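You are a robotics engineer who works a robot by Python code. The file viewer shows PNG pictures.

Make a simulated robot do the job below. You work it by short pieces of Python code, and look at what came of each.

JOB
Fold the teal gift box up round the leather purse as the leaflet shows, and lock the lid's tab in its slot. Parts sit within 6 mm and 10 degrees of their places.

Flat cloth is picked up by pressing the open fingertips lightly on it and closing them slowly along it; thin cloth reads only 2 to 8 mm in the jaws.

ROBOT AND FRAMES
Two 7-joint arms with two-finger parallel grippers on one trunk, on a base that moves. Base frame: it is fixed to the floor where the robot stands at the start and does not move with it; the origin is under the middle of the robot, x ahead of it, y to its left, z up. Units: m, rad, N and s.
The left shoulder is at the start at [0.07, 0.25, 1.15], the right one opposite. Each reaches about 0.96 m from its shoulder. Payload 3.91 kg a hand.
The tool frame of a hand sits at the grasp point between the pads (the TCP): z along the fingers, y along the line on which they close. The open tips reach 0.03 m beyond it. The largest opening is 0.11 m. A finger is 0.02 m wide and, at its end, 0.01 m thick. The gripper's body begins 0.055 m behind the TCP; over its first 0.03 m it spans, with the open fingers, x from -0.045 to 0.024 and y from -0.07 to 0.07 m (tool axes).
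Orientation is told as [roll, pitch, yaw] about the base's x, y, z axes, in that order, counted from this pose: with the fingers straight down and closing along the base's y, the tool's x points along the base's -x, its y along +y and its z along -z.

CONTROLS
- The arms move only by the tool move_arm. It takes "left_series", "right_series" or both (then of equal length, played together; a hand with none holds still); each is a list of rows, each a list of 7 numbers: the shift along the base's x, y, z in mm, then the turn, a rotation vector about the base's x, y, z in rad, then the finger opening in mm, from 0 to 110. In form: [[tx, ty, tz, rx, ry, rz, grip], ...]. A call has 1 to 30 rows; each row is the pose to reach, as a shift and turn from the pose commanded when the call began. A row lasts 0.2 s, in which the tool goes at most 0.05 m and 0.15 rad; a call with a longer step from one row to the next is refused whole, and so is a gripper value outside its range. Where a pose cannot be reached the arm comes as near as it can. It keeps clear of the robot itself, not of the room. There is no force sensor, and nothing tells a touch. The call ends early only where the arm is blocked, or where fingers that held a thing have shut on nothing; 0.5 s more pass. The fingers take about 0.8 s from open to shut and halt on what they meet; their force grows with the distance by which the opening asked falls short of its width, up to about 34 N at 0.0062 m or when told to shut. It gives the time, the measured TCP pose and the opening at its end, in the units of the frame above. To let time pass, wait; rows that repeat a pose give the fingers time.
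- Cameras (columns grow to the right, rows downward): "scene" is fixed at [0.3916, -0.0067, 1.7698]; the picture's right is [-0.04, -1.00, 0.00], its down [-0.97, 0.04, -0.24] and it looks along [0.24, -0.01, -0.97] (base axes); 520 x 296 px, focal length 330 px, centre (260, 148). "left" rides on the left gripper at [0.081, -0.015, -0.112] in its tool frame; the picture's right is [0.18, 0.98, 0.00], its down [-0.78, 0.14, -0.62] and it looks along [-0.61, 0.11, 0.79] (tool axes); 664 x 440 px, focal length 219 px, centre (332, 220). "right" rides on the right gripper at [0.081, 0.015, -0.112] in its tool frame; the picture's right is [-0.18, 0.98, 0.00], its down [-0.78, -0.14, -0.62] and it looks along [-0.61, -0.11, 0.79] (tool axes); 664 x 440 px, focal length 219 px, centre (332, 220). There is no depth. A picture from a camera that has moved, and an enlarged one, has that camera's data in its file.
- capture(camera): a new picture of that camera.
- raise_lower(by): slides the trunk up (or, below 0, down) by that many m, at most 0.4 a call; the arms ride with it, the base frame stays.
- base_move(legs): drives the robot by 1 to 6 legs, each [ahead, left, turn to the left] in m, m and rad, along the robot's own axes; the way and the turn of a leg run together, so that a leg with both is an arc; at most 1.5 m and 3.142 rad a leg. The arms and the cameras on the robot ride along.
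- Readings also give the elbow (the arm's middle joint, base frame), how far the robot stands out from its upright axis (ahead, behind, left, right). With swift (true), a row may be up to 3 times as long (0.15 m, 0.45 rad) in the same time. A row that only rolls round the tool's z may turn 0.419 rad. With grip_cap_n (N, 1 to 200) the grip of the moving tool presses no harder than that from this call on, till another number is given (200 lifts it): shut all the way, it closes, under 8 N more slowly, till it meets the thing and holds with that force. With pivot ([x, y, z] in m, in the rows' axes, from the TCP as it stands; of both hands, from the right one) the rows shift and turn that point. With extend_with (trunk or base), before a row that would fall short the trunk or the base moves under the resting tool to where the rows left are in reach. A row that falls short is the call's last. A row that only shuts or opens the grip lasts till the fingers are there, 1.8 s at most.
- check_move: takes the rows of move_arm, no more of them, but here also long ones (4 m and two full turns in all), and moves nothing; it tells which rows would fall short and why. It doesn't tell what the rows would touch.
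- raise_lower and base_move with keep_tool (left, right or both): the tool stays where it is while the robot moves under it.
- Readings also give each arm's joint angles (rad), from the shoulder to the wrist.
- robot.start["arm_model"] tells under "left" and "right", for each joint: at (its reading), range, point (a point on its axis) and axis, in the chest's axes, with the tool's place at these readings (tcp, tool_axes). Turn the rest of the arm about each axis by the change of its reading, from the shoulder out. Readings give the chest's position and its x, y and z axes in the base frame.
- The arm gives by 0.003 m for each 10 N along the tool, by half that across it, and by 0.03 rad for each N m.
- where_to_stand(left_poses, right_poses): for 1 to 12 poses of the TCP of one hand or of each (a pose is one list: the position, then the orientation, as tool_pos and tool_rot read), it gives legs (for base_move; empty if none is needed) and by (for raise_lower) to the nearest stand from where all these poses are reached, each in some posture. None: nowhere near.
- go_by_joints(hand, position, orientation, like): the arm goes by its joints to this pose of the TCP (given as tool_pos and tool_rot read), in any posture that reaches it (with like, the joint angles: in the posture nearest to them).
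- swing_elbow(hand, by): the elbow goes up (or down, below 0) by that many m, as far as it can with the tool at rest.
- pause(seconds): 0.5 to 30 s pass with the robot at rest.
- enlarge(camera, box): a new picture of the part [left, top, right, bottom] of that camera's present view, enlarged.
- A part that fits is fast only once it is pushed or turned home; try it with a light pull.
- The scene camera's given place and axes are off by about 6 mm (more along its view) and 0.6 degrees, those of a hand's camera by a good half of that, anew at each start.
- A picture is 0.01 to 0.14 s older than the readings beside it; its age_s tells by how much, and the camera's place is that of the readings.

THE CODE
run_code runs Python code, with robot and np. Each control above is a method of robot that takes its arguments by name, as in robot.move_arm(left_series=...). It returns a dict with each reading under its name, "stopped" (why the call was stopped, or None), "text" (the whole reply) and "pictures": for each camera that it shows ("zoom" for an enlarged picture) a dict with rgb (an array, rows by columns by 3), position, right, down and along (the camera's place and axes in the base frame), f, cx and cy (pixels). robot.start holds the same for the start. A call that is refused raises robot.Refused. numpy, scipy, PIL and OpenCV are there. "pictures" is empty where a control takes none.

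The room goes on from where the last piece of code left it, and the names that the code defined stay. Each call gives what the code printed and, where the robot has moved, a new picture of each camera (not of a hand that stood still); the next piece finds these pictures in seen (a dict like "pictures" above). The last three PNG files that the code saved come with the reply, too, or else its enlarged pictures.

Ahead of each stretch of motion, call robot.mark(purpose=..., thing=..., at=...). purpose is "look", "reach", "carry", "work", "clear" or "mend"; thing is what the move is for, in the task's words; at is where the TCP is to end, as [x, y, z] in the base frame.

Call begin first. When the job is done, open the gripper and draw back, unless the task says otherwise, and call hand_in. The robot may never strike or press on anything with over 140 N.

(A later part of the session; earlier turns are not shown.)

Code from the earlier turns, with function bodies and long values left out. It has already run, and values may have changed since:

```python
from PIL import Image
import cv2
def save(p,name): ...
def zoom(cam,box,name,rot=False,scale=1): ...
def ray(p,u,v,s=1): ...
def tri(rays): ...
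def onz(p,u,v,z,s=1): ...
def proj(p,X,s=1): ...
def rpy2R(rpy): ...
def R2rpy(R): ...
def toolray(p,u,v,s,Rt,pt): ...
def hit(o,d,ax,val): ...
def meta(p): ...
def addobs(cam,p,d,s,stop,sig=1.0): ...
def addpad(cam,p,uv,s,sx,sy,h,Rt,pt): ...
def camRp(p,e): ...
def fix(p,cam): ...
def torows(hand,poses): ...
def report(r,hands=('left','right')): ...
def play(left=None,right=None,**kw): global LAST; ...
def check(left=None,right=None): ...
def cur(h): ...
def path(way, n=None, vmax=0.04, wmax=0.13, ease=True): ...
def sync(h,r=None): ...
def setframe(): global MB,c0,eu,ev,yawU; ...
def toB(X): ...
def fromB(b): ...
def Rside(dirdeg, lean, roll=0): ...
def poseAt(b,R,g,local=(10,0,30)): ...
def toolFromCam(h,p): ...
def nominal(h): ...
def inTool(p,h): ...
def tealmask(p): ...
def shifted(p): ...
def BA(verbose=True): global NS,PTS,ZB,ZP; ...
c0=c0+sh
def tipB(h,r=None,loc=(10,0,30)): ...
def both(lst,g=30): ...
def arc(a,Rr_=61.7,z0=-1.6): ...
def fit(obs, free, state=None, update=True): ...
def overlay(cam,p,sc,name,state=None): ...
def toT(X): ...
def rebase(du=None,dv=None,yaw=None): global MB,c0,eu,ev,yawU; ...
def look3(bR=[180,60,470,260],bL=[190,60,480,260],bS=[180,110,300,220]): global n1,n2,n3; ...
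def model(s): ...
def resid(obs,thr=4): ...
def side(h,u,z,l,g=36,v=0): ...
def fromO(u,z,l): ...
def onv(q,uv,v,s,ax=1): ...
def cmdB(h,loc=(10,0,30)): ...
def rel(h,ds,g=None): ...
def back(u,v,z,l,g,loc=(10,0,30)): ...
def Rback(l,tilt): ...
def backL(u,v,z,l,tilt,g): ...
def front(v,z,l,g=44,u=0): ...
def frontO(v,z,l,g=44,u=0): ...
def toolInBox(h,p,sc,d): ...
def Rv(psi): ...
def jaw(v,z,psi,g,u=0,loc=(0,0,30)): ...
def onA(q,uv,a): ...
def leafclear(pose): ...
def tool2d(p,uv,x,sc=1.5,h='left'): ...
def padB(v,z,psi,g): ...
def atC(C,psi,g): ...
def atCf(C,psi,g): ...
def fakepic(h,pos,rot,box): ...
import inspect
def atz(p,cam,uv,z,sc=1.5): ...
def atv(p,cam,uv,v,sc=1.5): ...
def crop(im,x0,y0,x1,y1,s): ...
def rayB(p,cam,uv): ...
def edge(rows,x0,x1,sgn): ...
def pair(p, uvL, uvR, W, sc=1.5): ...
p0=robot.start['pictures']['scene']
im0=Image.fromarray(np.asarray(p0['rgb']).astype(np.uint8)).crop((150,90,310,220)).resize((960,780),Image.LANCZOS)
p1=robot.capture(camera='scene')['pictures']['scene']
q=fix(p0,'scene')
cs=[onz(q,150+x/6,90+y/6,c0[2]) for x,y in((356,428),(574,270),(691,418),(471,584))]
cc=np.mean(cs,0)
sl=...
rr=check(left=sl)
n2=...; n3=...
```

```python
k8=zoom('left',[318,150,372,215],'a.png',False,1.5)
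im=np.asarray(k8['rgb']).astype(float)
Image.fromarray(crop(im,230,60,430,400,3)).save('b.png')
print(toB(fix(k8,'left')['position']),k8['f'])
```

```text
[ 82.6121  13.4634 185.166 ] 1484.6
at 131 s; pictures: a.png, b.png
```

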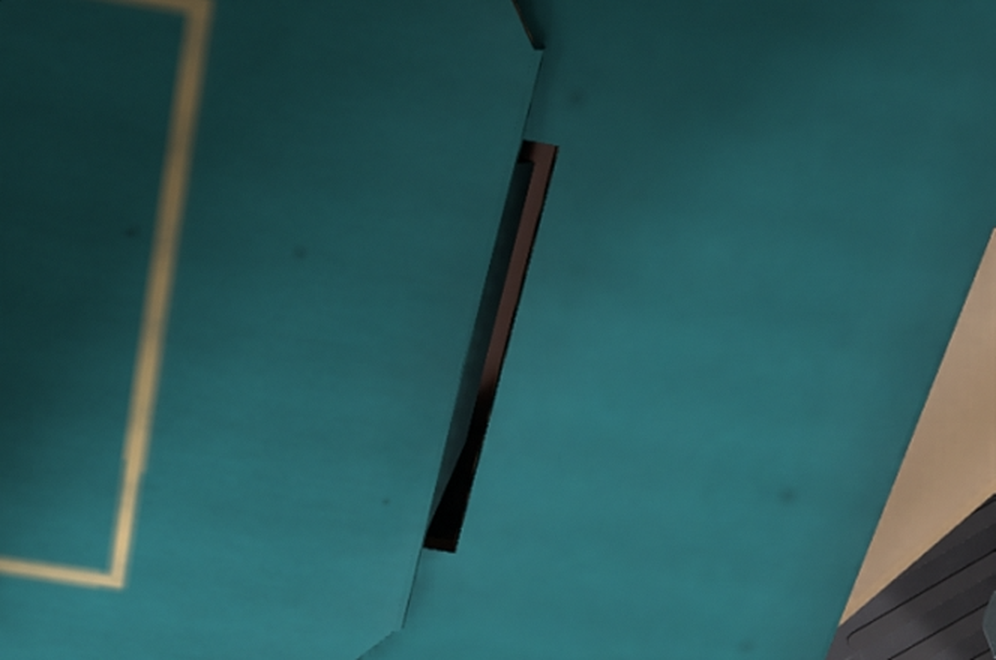

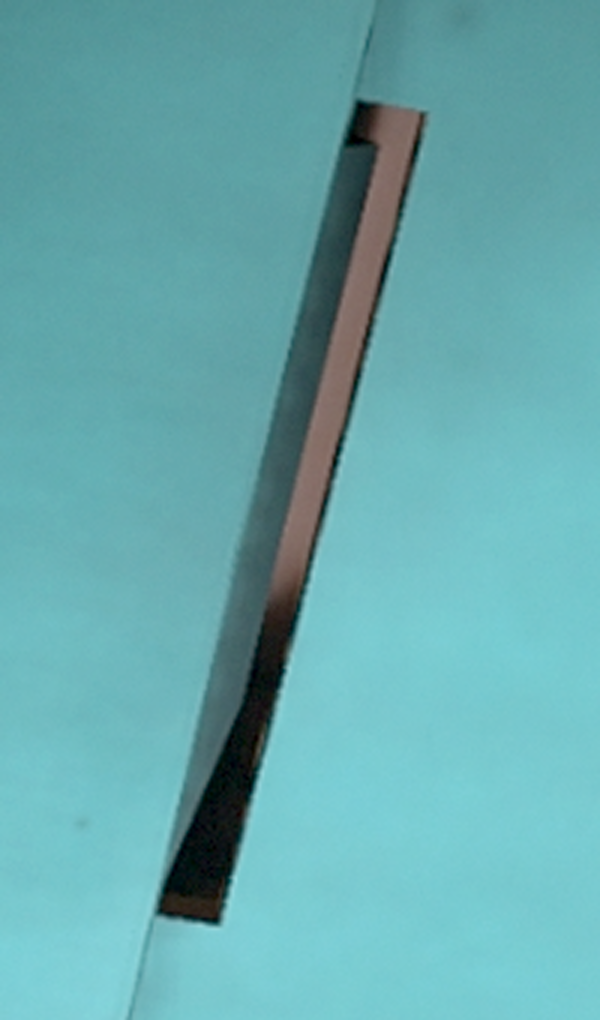

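```python
sl=[jaw(0.9,35,90,110,0),jaw(0.9,27,90,108,0),jaw(0.9,22,90,105,0),jaw(0.9,22,90,101,0),jaw(0.9,22,90,97,0),jaw(0.9,22,90,93,0)]
r=play(left=sl,grip_cap_n=2.5)
def slotlook(box=[318,160,378,240]):
    global k8,n2,n3
    k8=zoom('left',box,'a.png',False,1.5)
    Image.fromarray(cv2.resize(crop(np.asarray(k8['rgb']).astype(float),0,0,664,440,1),None,fx=2,fy=2,interpolation=cv2.INTER_CUBIC)).save('a.png')
    n2=zoom('left',[170,50,500,280],'b.png',False,1.5)
    n3=zoom('right',[170,50,370,200],'c.png',False,1.5)
slotlook()
print(tipB('left',loc=(0,0,30)),toB(fix(k8,'left')['position']),k8['f'])
```

```text
left [0.5514, 0.0145, 0.9046] [-0.003, 0.004, 2.287] open 0.0975 err mm [ 0.8 -1.   0.7] mrad [-1. -5.  1.] q [1.712, 0.326, -1.873, 1.719, -1.48, 1.295, 0.506] elbow [0.4521, 0.3591, 1.1978]
t 132.9 stopped None chest [0.0047, -0.001, 1.1456]
[ 0.9161  0.6418 22.977 ] [ 83.5666  11.9658 167.2591] 1206.2
at 133 s; pictures: scene, left, a.png, b.png, c.png
```

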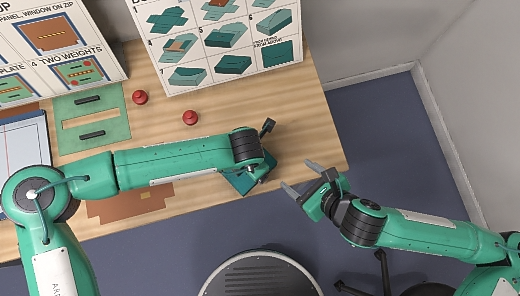

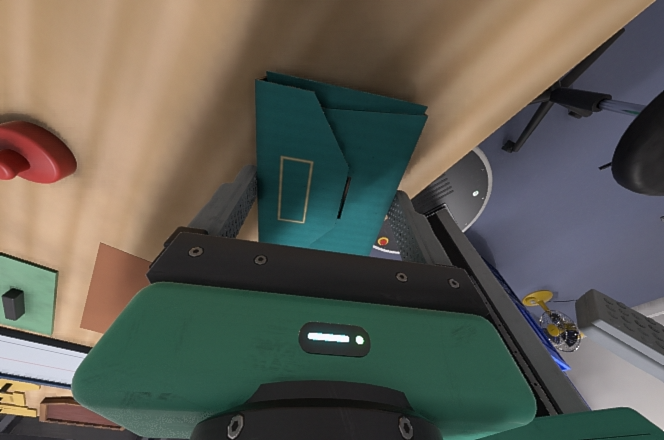

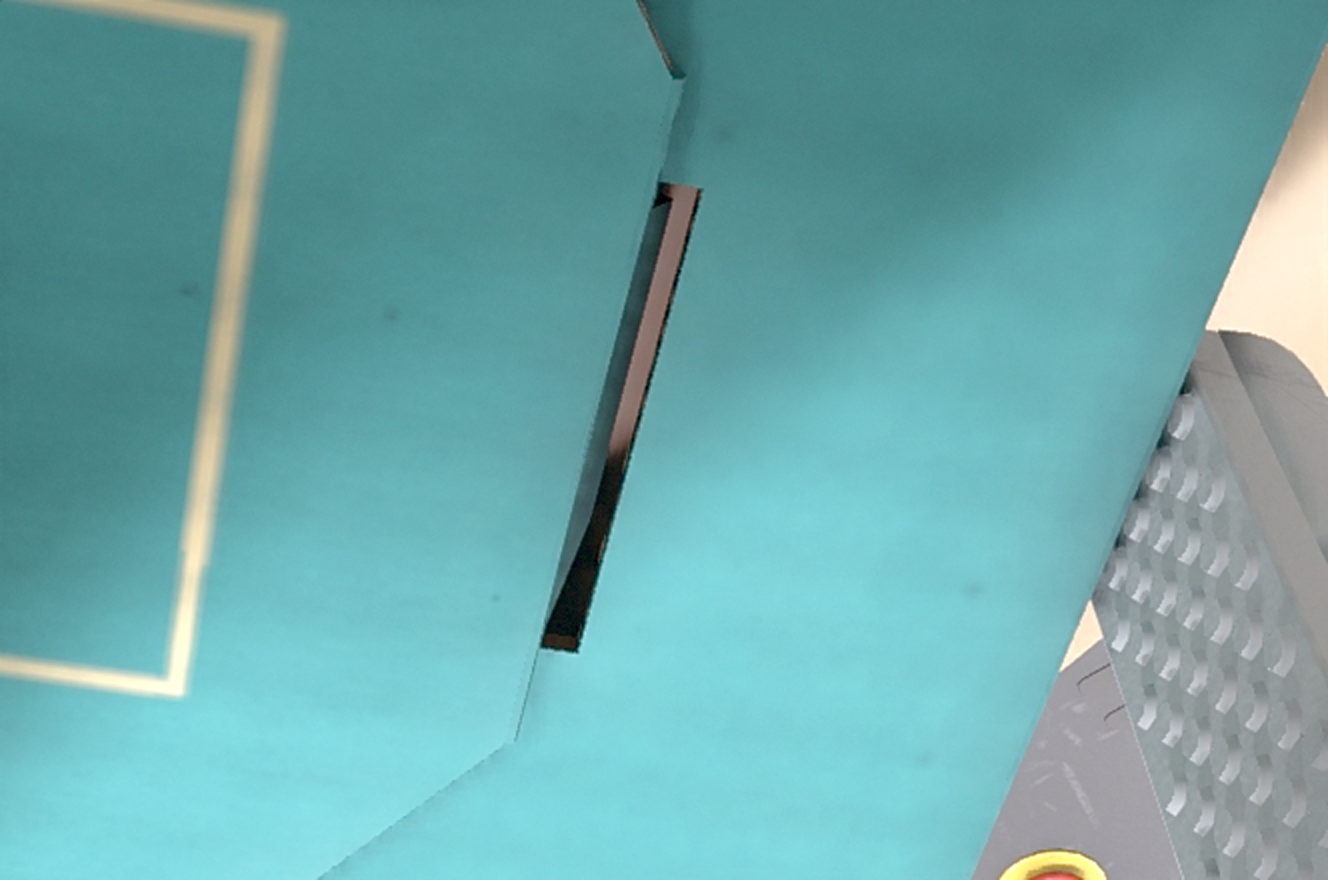

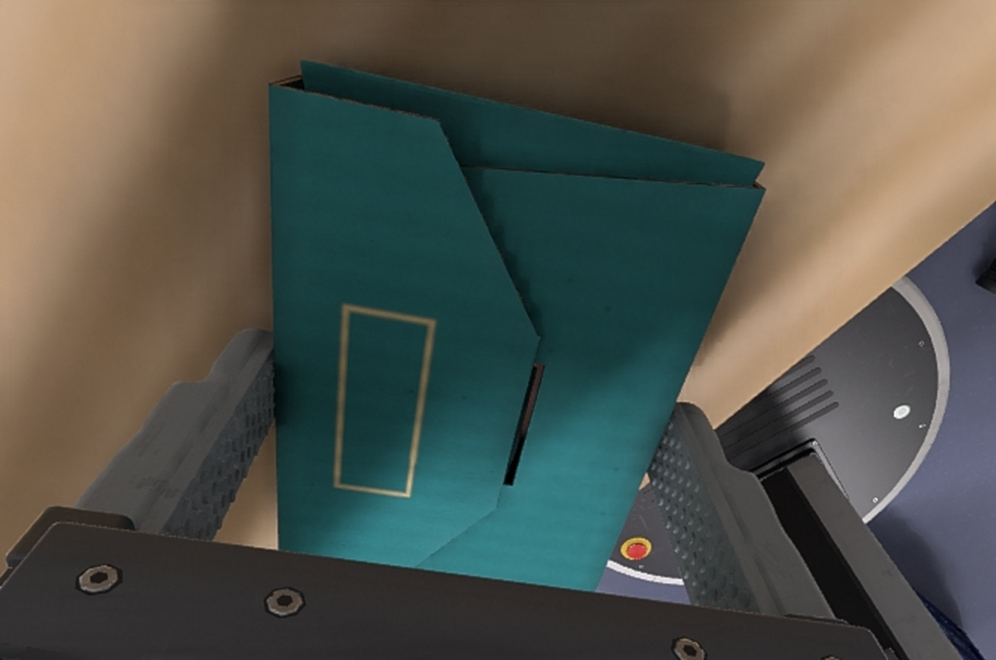

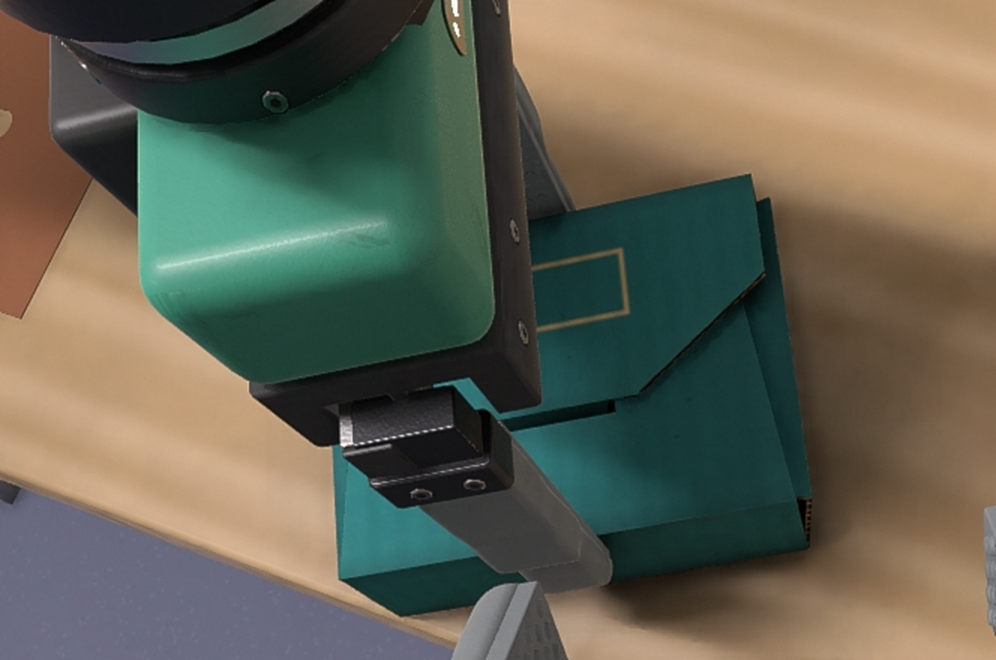

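```python
r=robot.pause(seconds=0.6)
print({k:v for k,v in r.items() if 'open' in k})
slotlook()
```

```text
{'left_opening': 0.0975, 'right_opening': 0.0694}
at 134 s; pictures: scene, a.png, b.png, c.png
```

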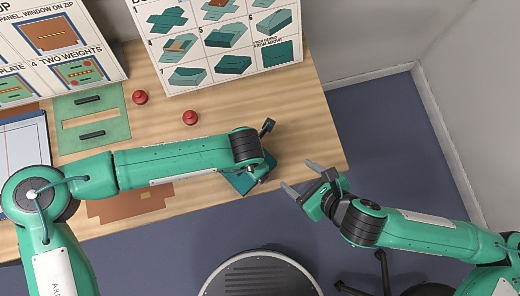

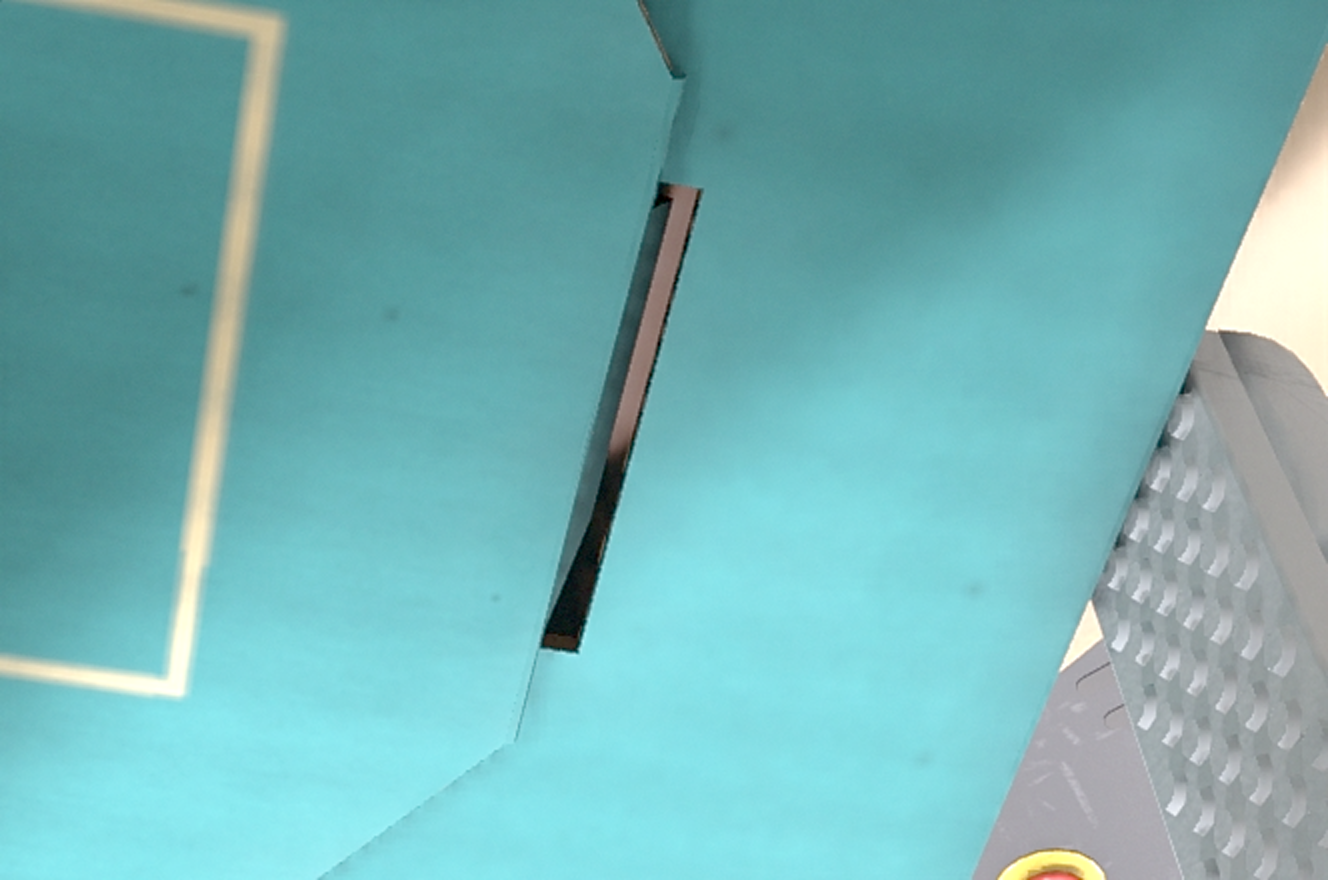

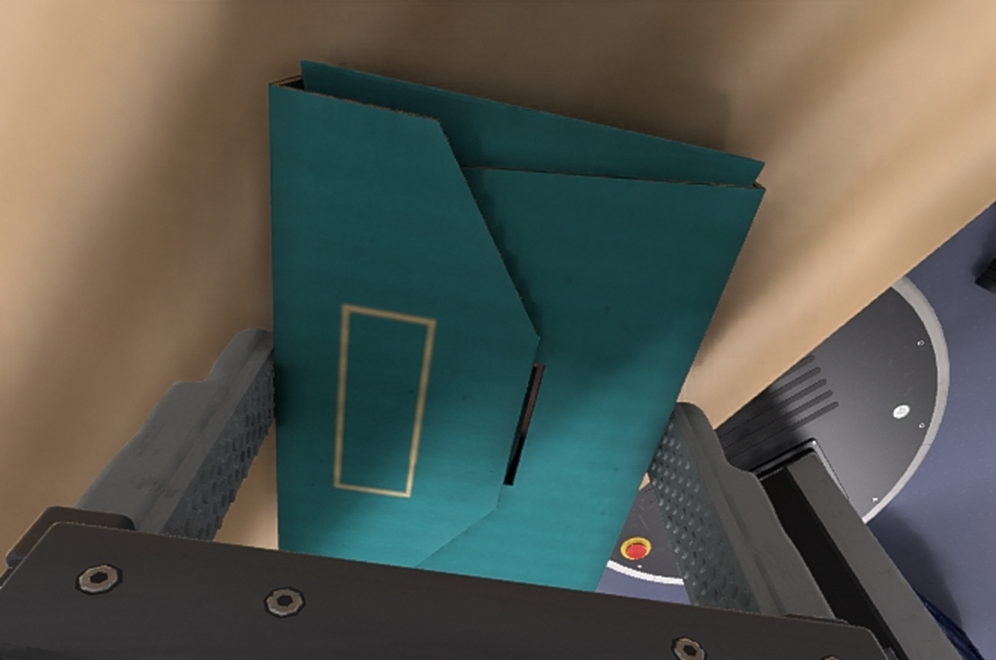

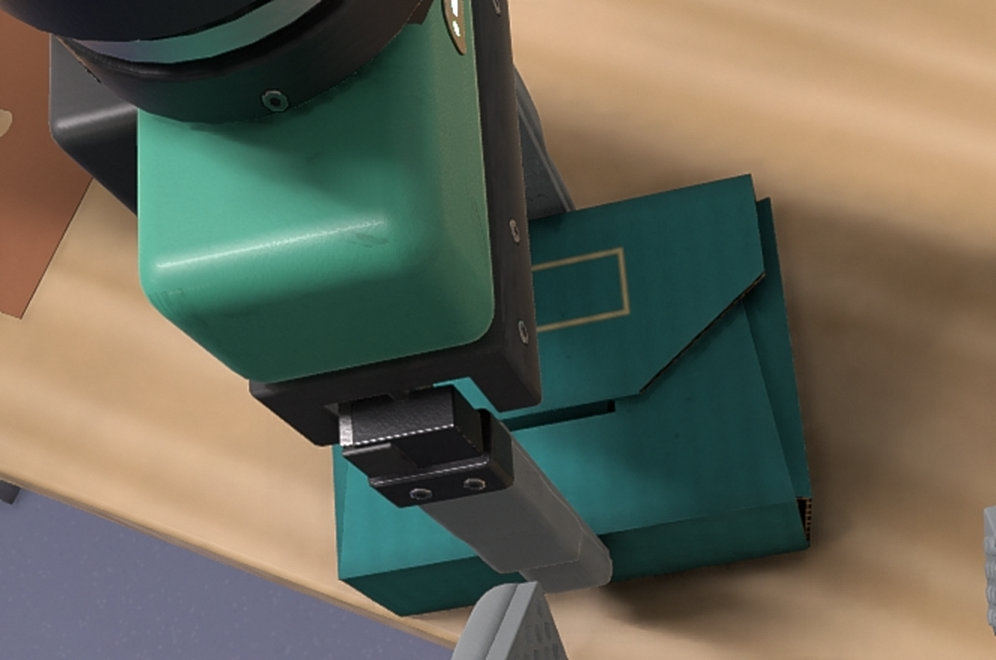

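```python
fr=[0.07,0.25,0.5,0.75,0.93,1.0]
sl=rel('left',[(-7*f,38*f,0.4*np.sin(np.pi*f)) for f in fr])
robot.mark(purpose='mend',thing="gift box, back from the table's edge",at=[float(x) for x in sl[-1][0]])
r=play(left=sl,grip_cap_n=2.5)
slotlook()
print(tipB('left',loc=(0,0,30)))
```

```text
left [0.5763, 0.0462, 0.9048] [-0.003, 0.004, 2.285] open 0.0975 err mm [1.6 0.5 0.9] mrad [-1. -5. -1.] q [1.709, 0.386, -1.876, 1.686, -1.477, 1.302, 0.415] elbow [0.4454, 0.3825, 1.1943]
t 135.1 stopped None chest [0.0048, -0.0008, 1.1456]
[-6.6781 40.2298 23.177 ]
at 135 s; pictures: scene, left, a.png, b.png, c.png
```

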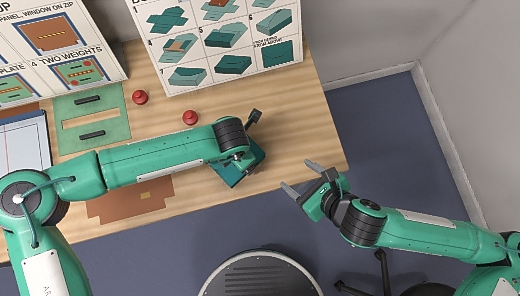

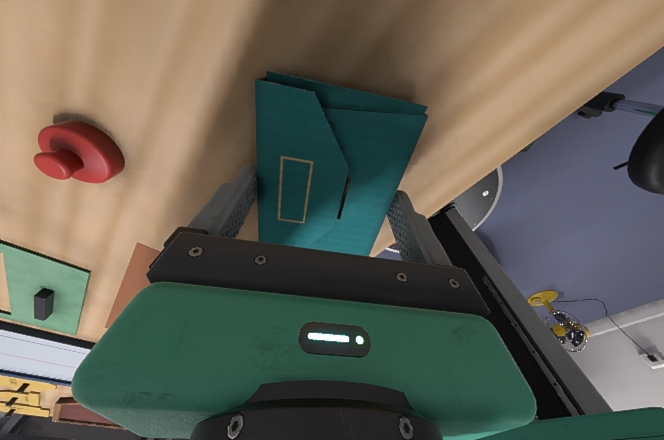

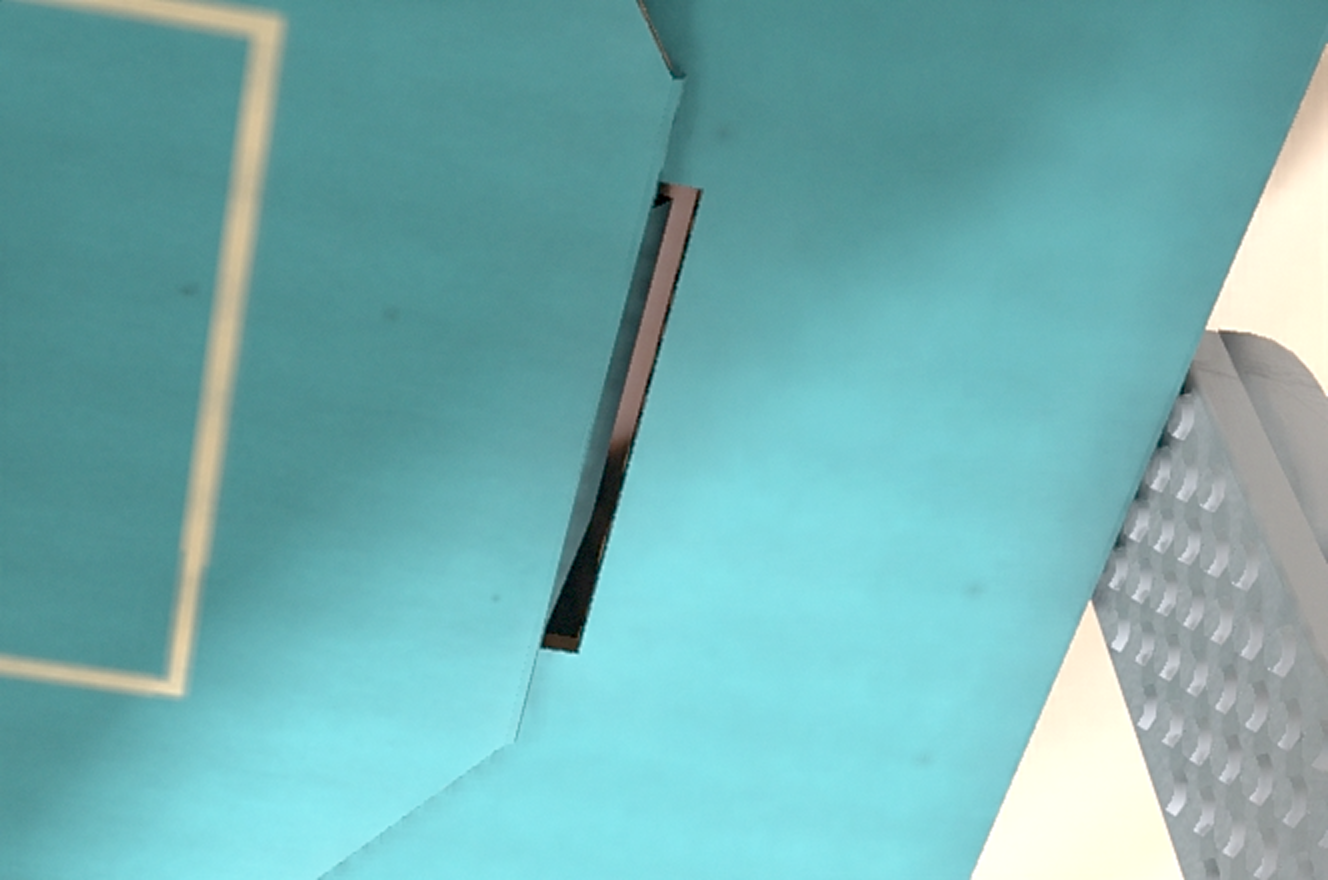

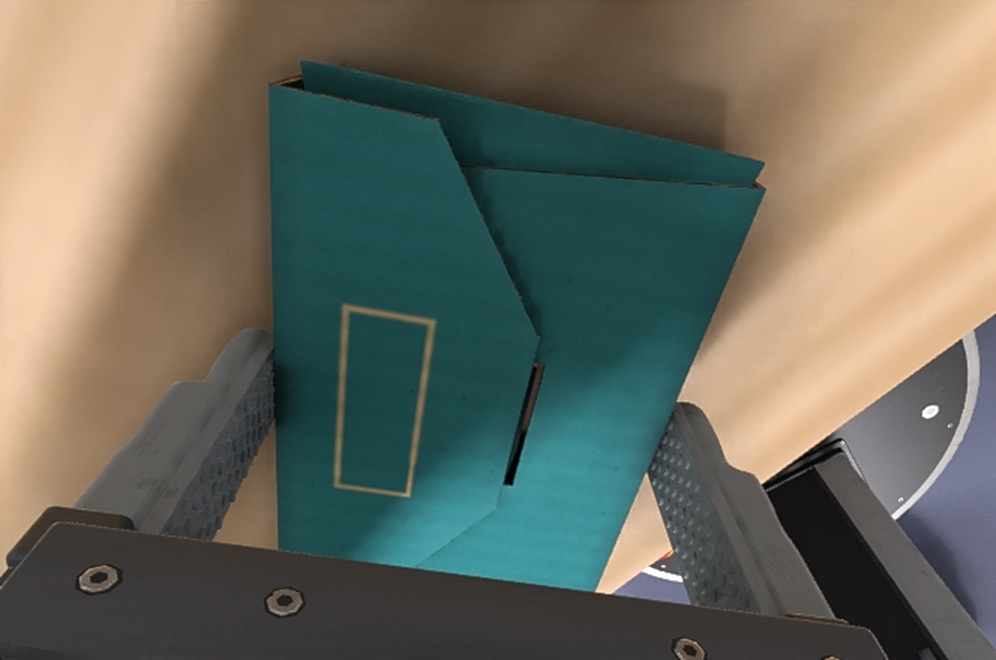

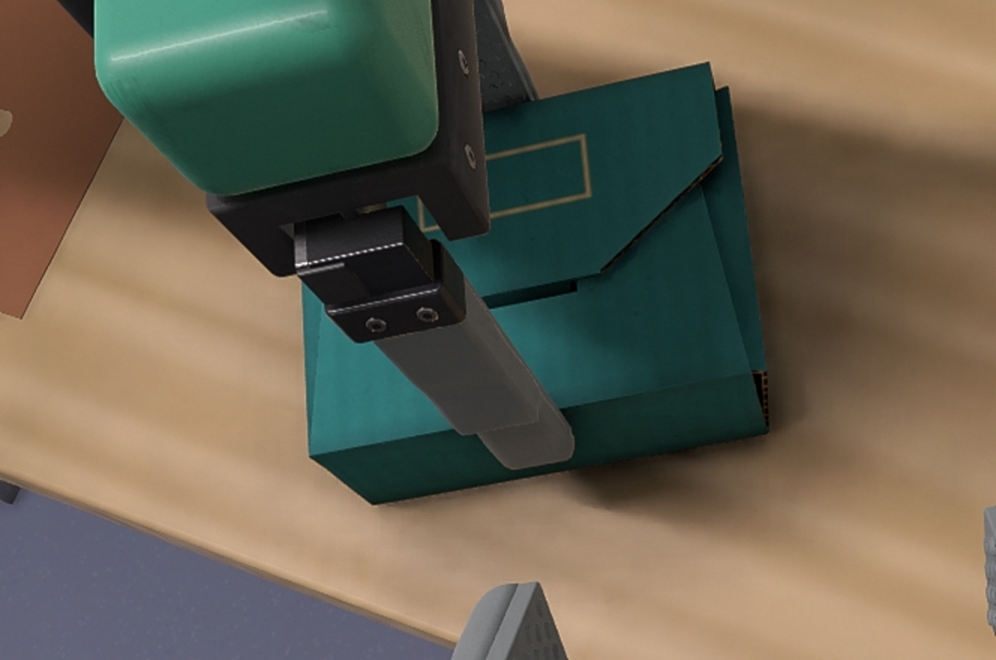

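```python
sl=rel('left',[(0,0,0),(0,0,10),(0,0,30),(-8,4,60),(-25,12,90),(-48,22,112),(-65,30,122),(-70,32,124)],g=110)
rr=check(left=sl)
if 'every row' in rr['text']:
    robot.mark(purpose='clear',thing="gift box",at=[float(x) for x in sl[-1][0]])
    r=play(left=sl,grip_cap_n=2.5)
    n3=zoom('right',[200,55,360,175],'a.png',False,1.5)
    n2=zoom('left',[240,0,440,140],'b.png',False,1.5)
    n4=zoom('scene',[170,100,300,210],'c.png',False,2)
```

```text
every row is in reach
left [0.5568, 0.1189, 1.0286] [-0.001, 0.004, 2.285] open 0.11 err mm [ 3.9 -0.6  0.7] mrad [-2. -3. -1.] q [1.89, 0.59, -1.787, 1.824, -1.328, 1.47, 0.339] elbow [0.3952, 0.4546, 1.2543]
t 137.3 stopped None chest [0.004, -0.0008, 1.1473]
at 137 s; pictures: scene, left, a.png, b.png, c.png
```

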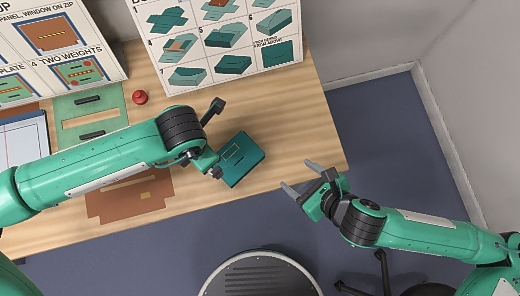

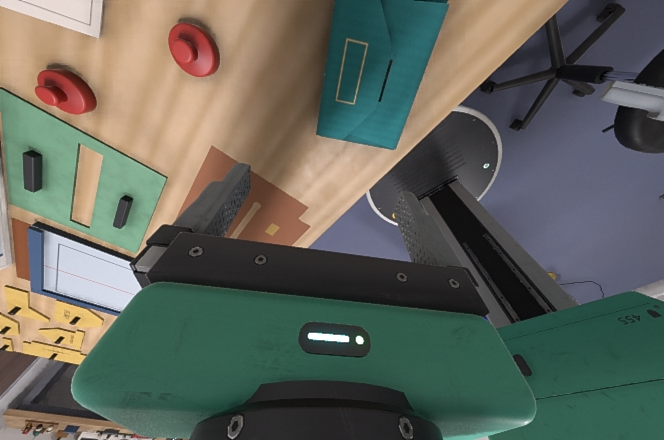

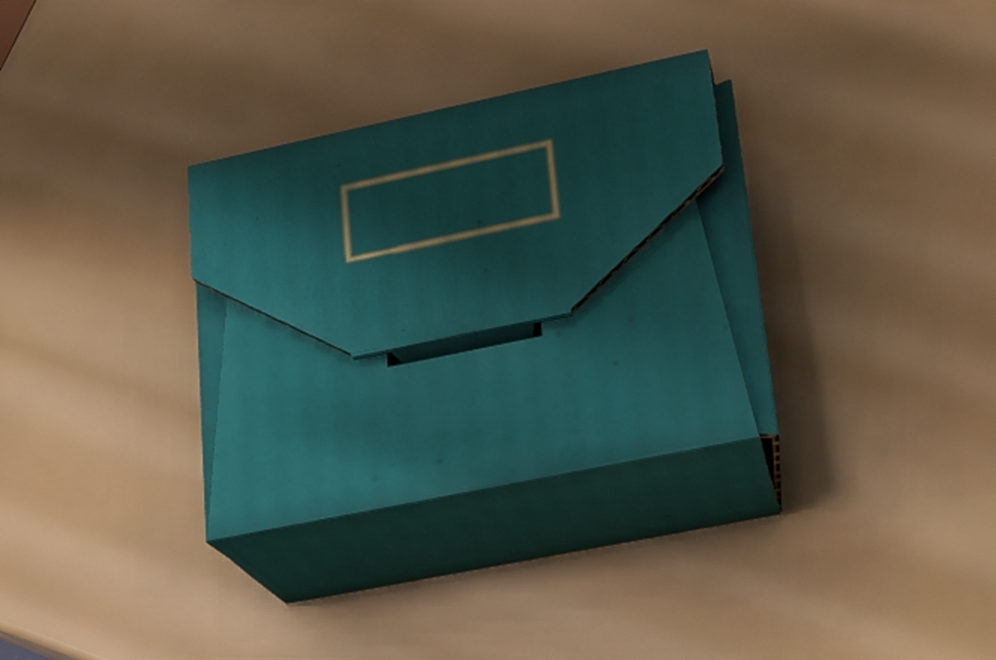

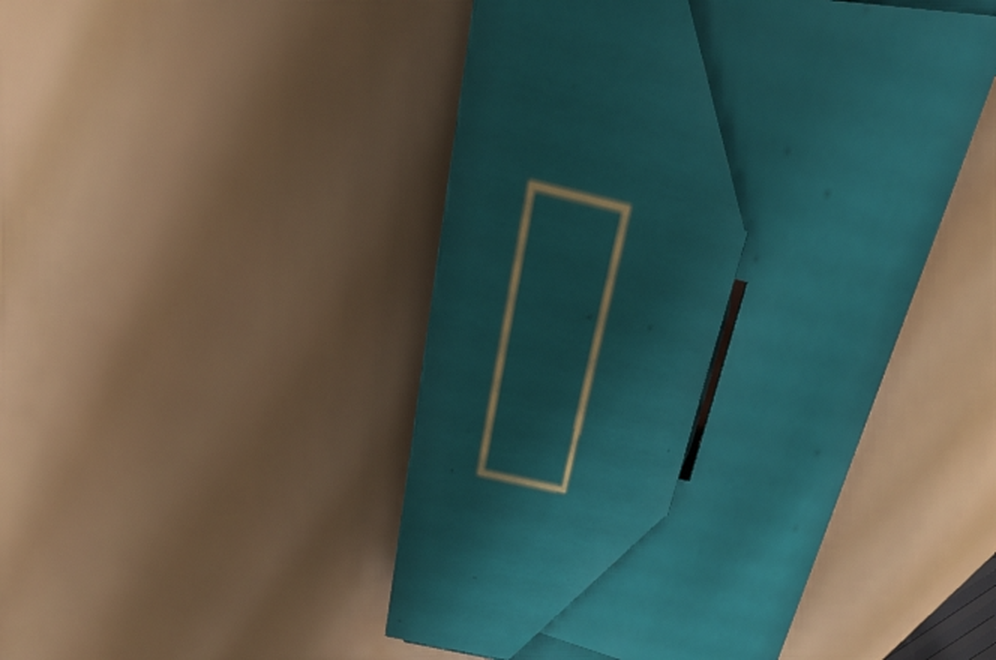

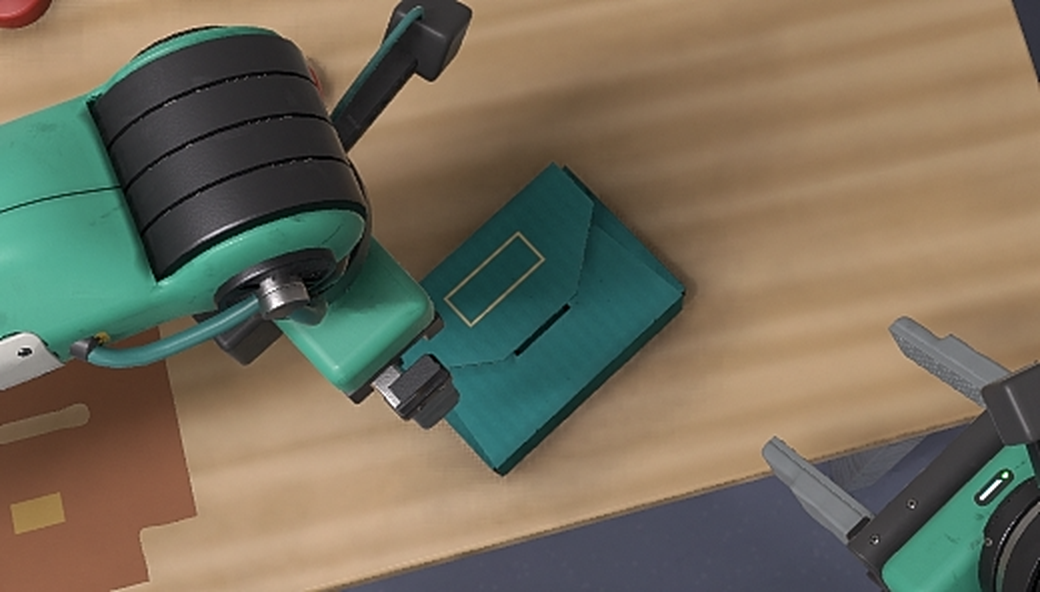

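```python
k4=zoom('right',[305,125,350,155],'a.png',False,1.5)
a,b=atv(n3,'right',(779,436),-7),atv(n3,'right',(781,500),-7);print(a,b,np.degrees(np.arctan2(a[0]-b[0],a[2]-b[2])))
a,b=atv(n3,'right',(758,438),-9),atv(n3,'right',(779,513),-10);print(a,b,np.degrees(np.arctan2(a[0]-b[0],a[2]-b[2])))
```

```text
[61.9889 -7.     28.8825] [58.7079 -7.      1.9139] 6.936667909050744
[57.7086 -9.     32.8626] [ 57.7891 -10.       1.4849] -0.14706625777801233
at 137 s; pictures: a.png
```

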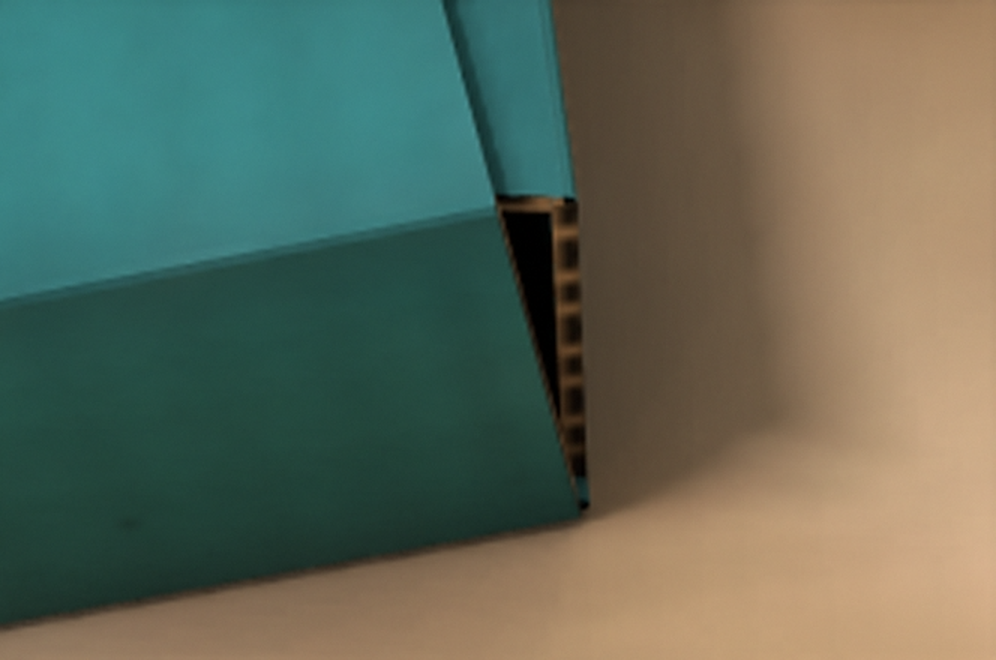

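Request:
hand_in()

```text
Handed in.
```

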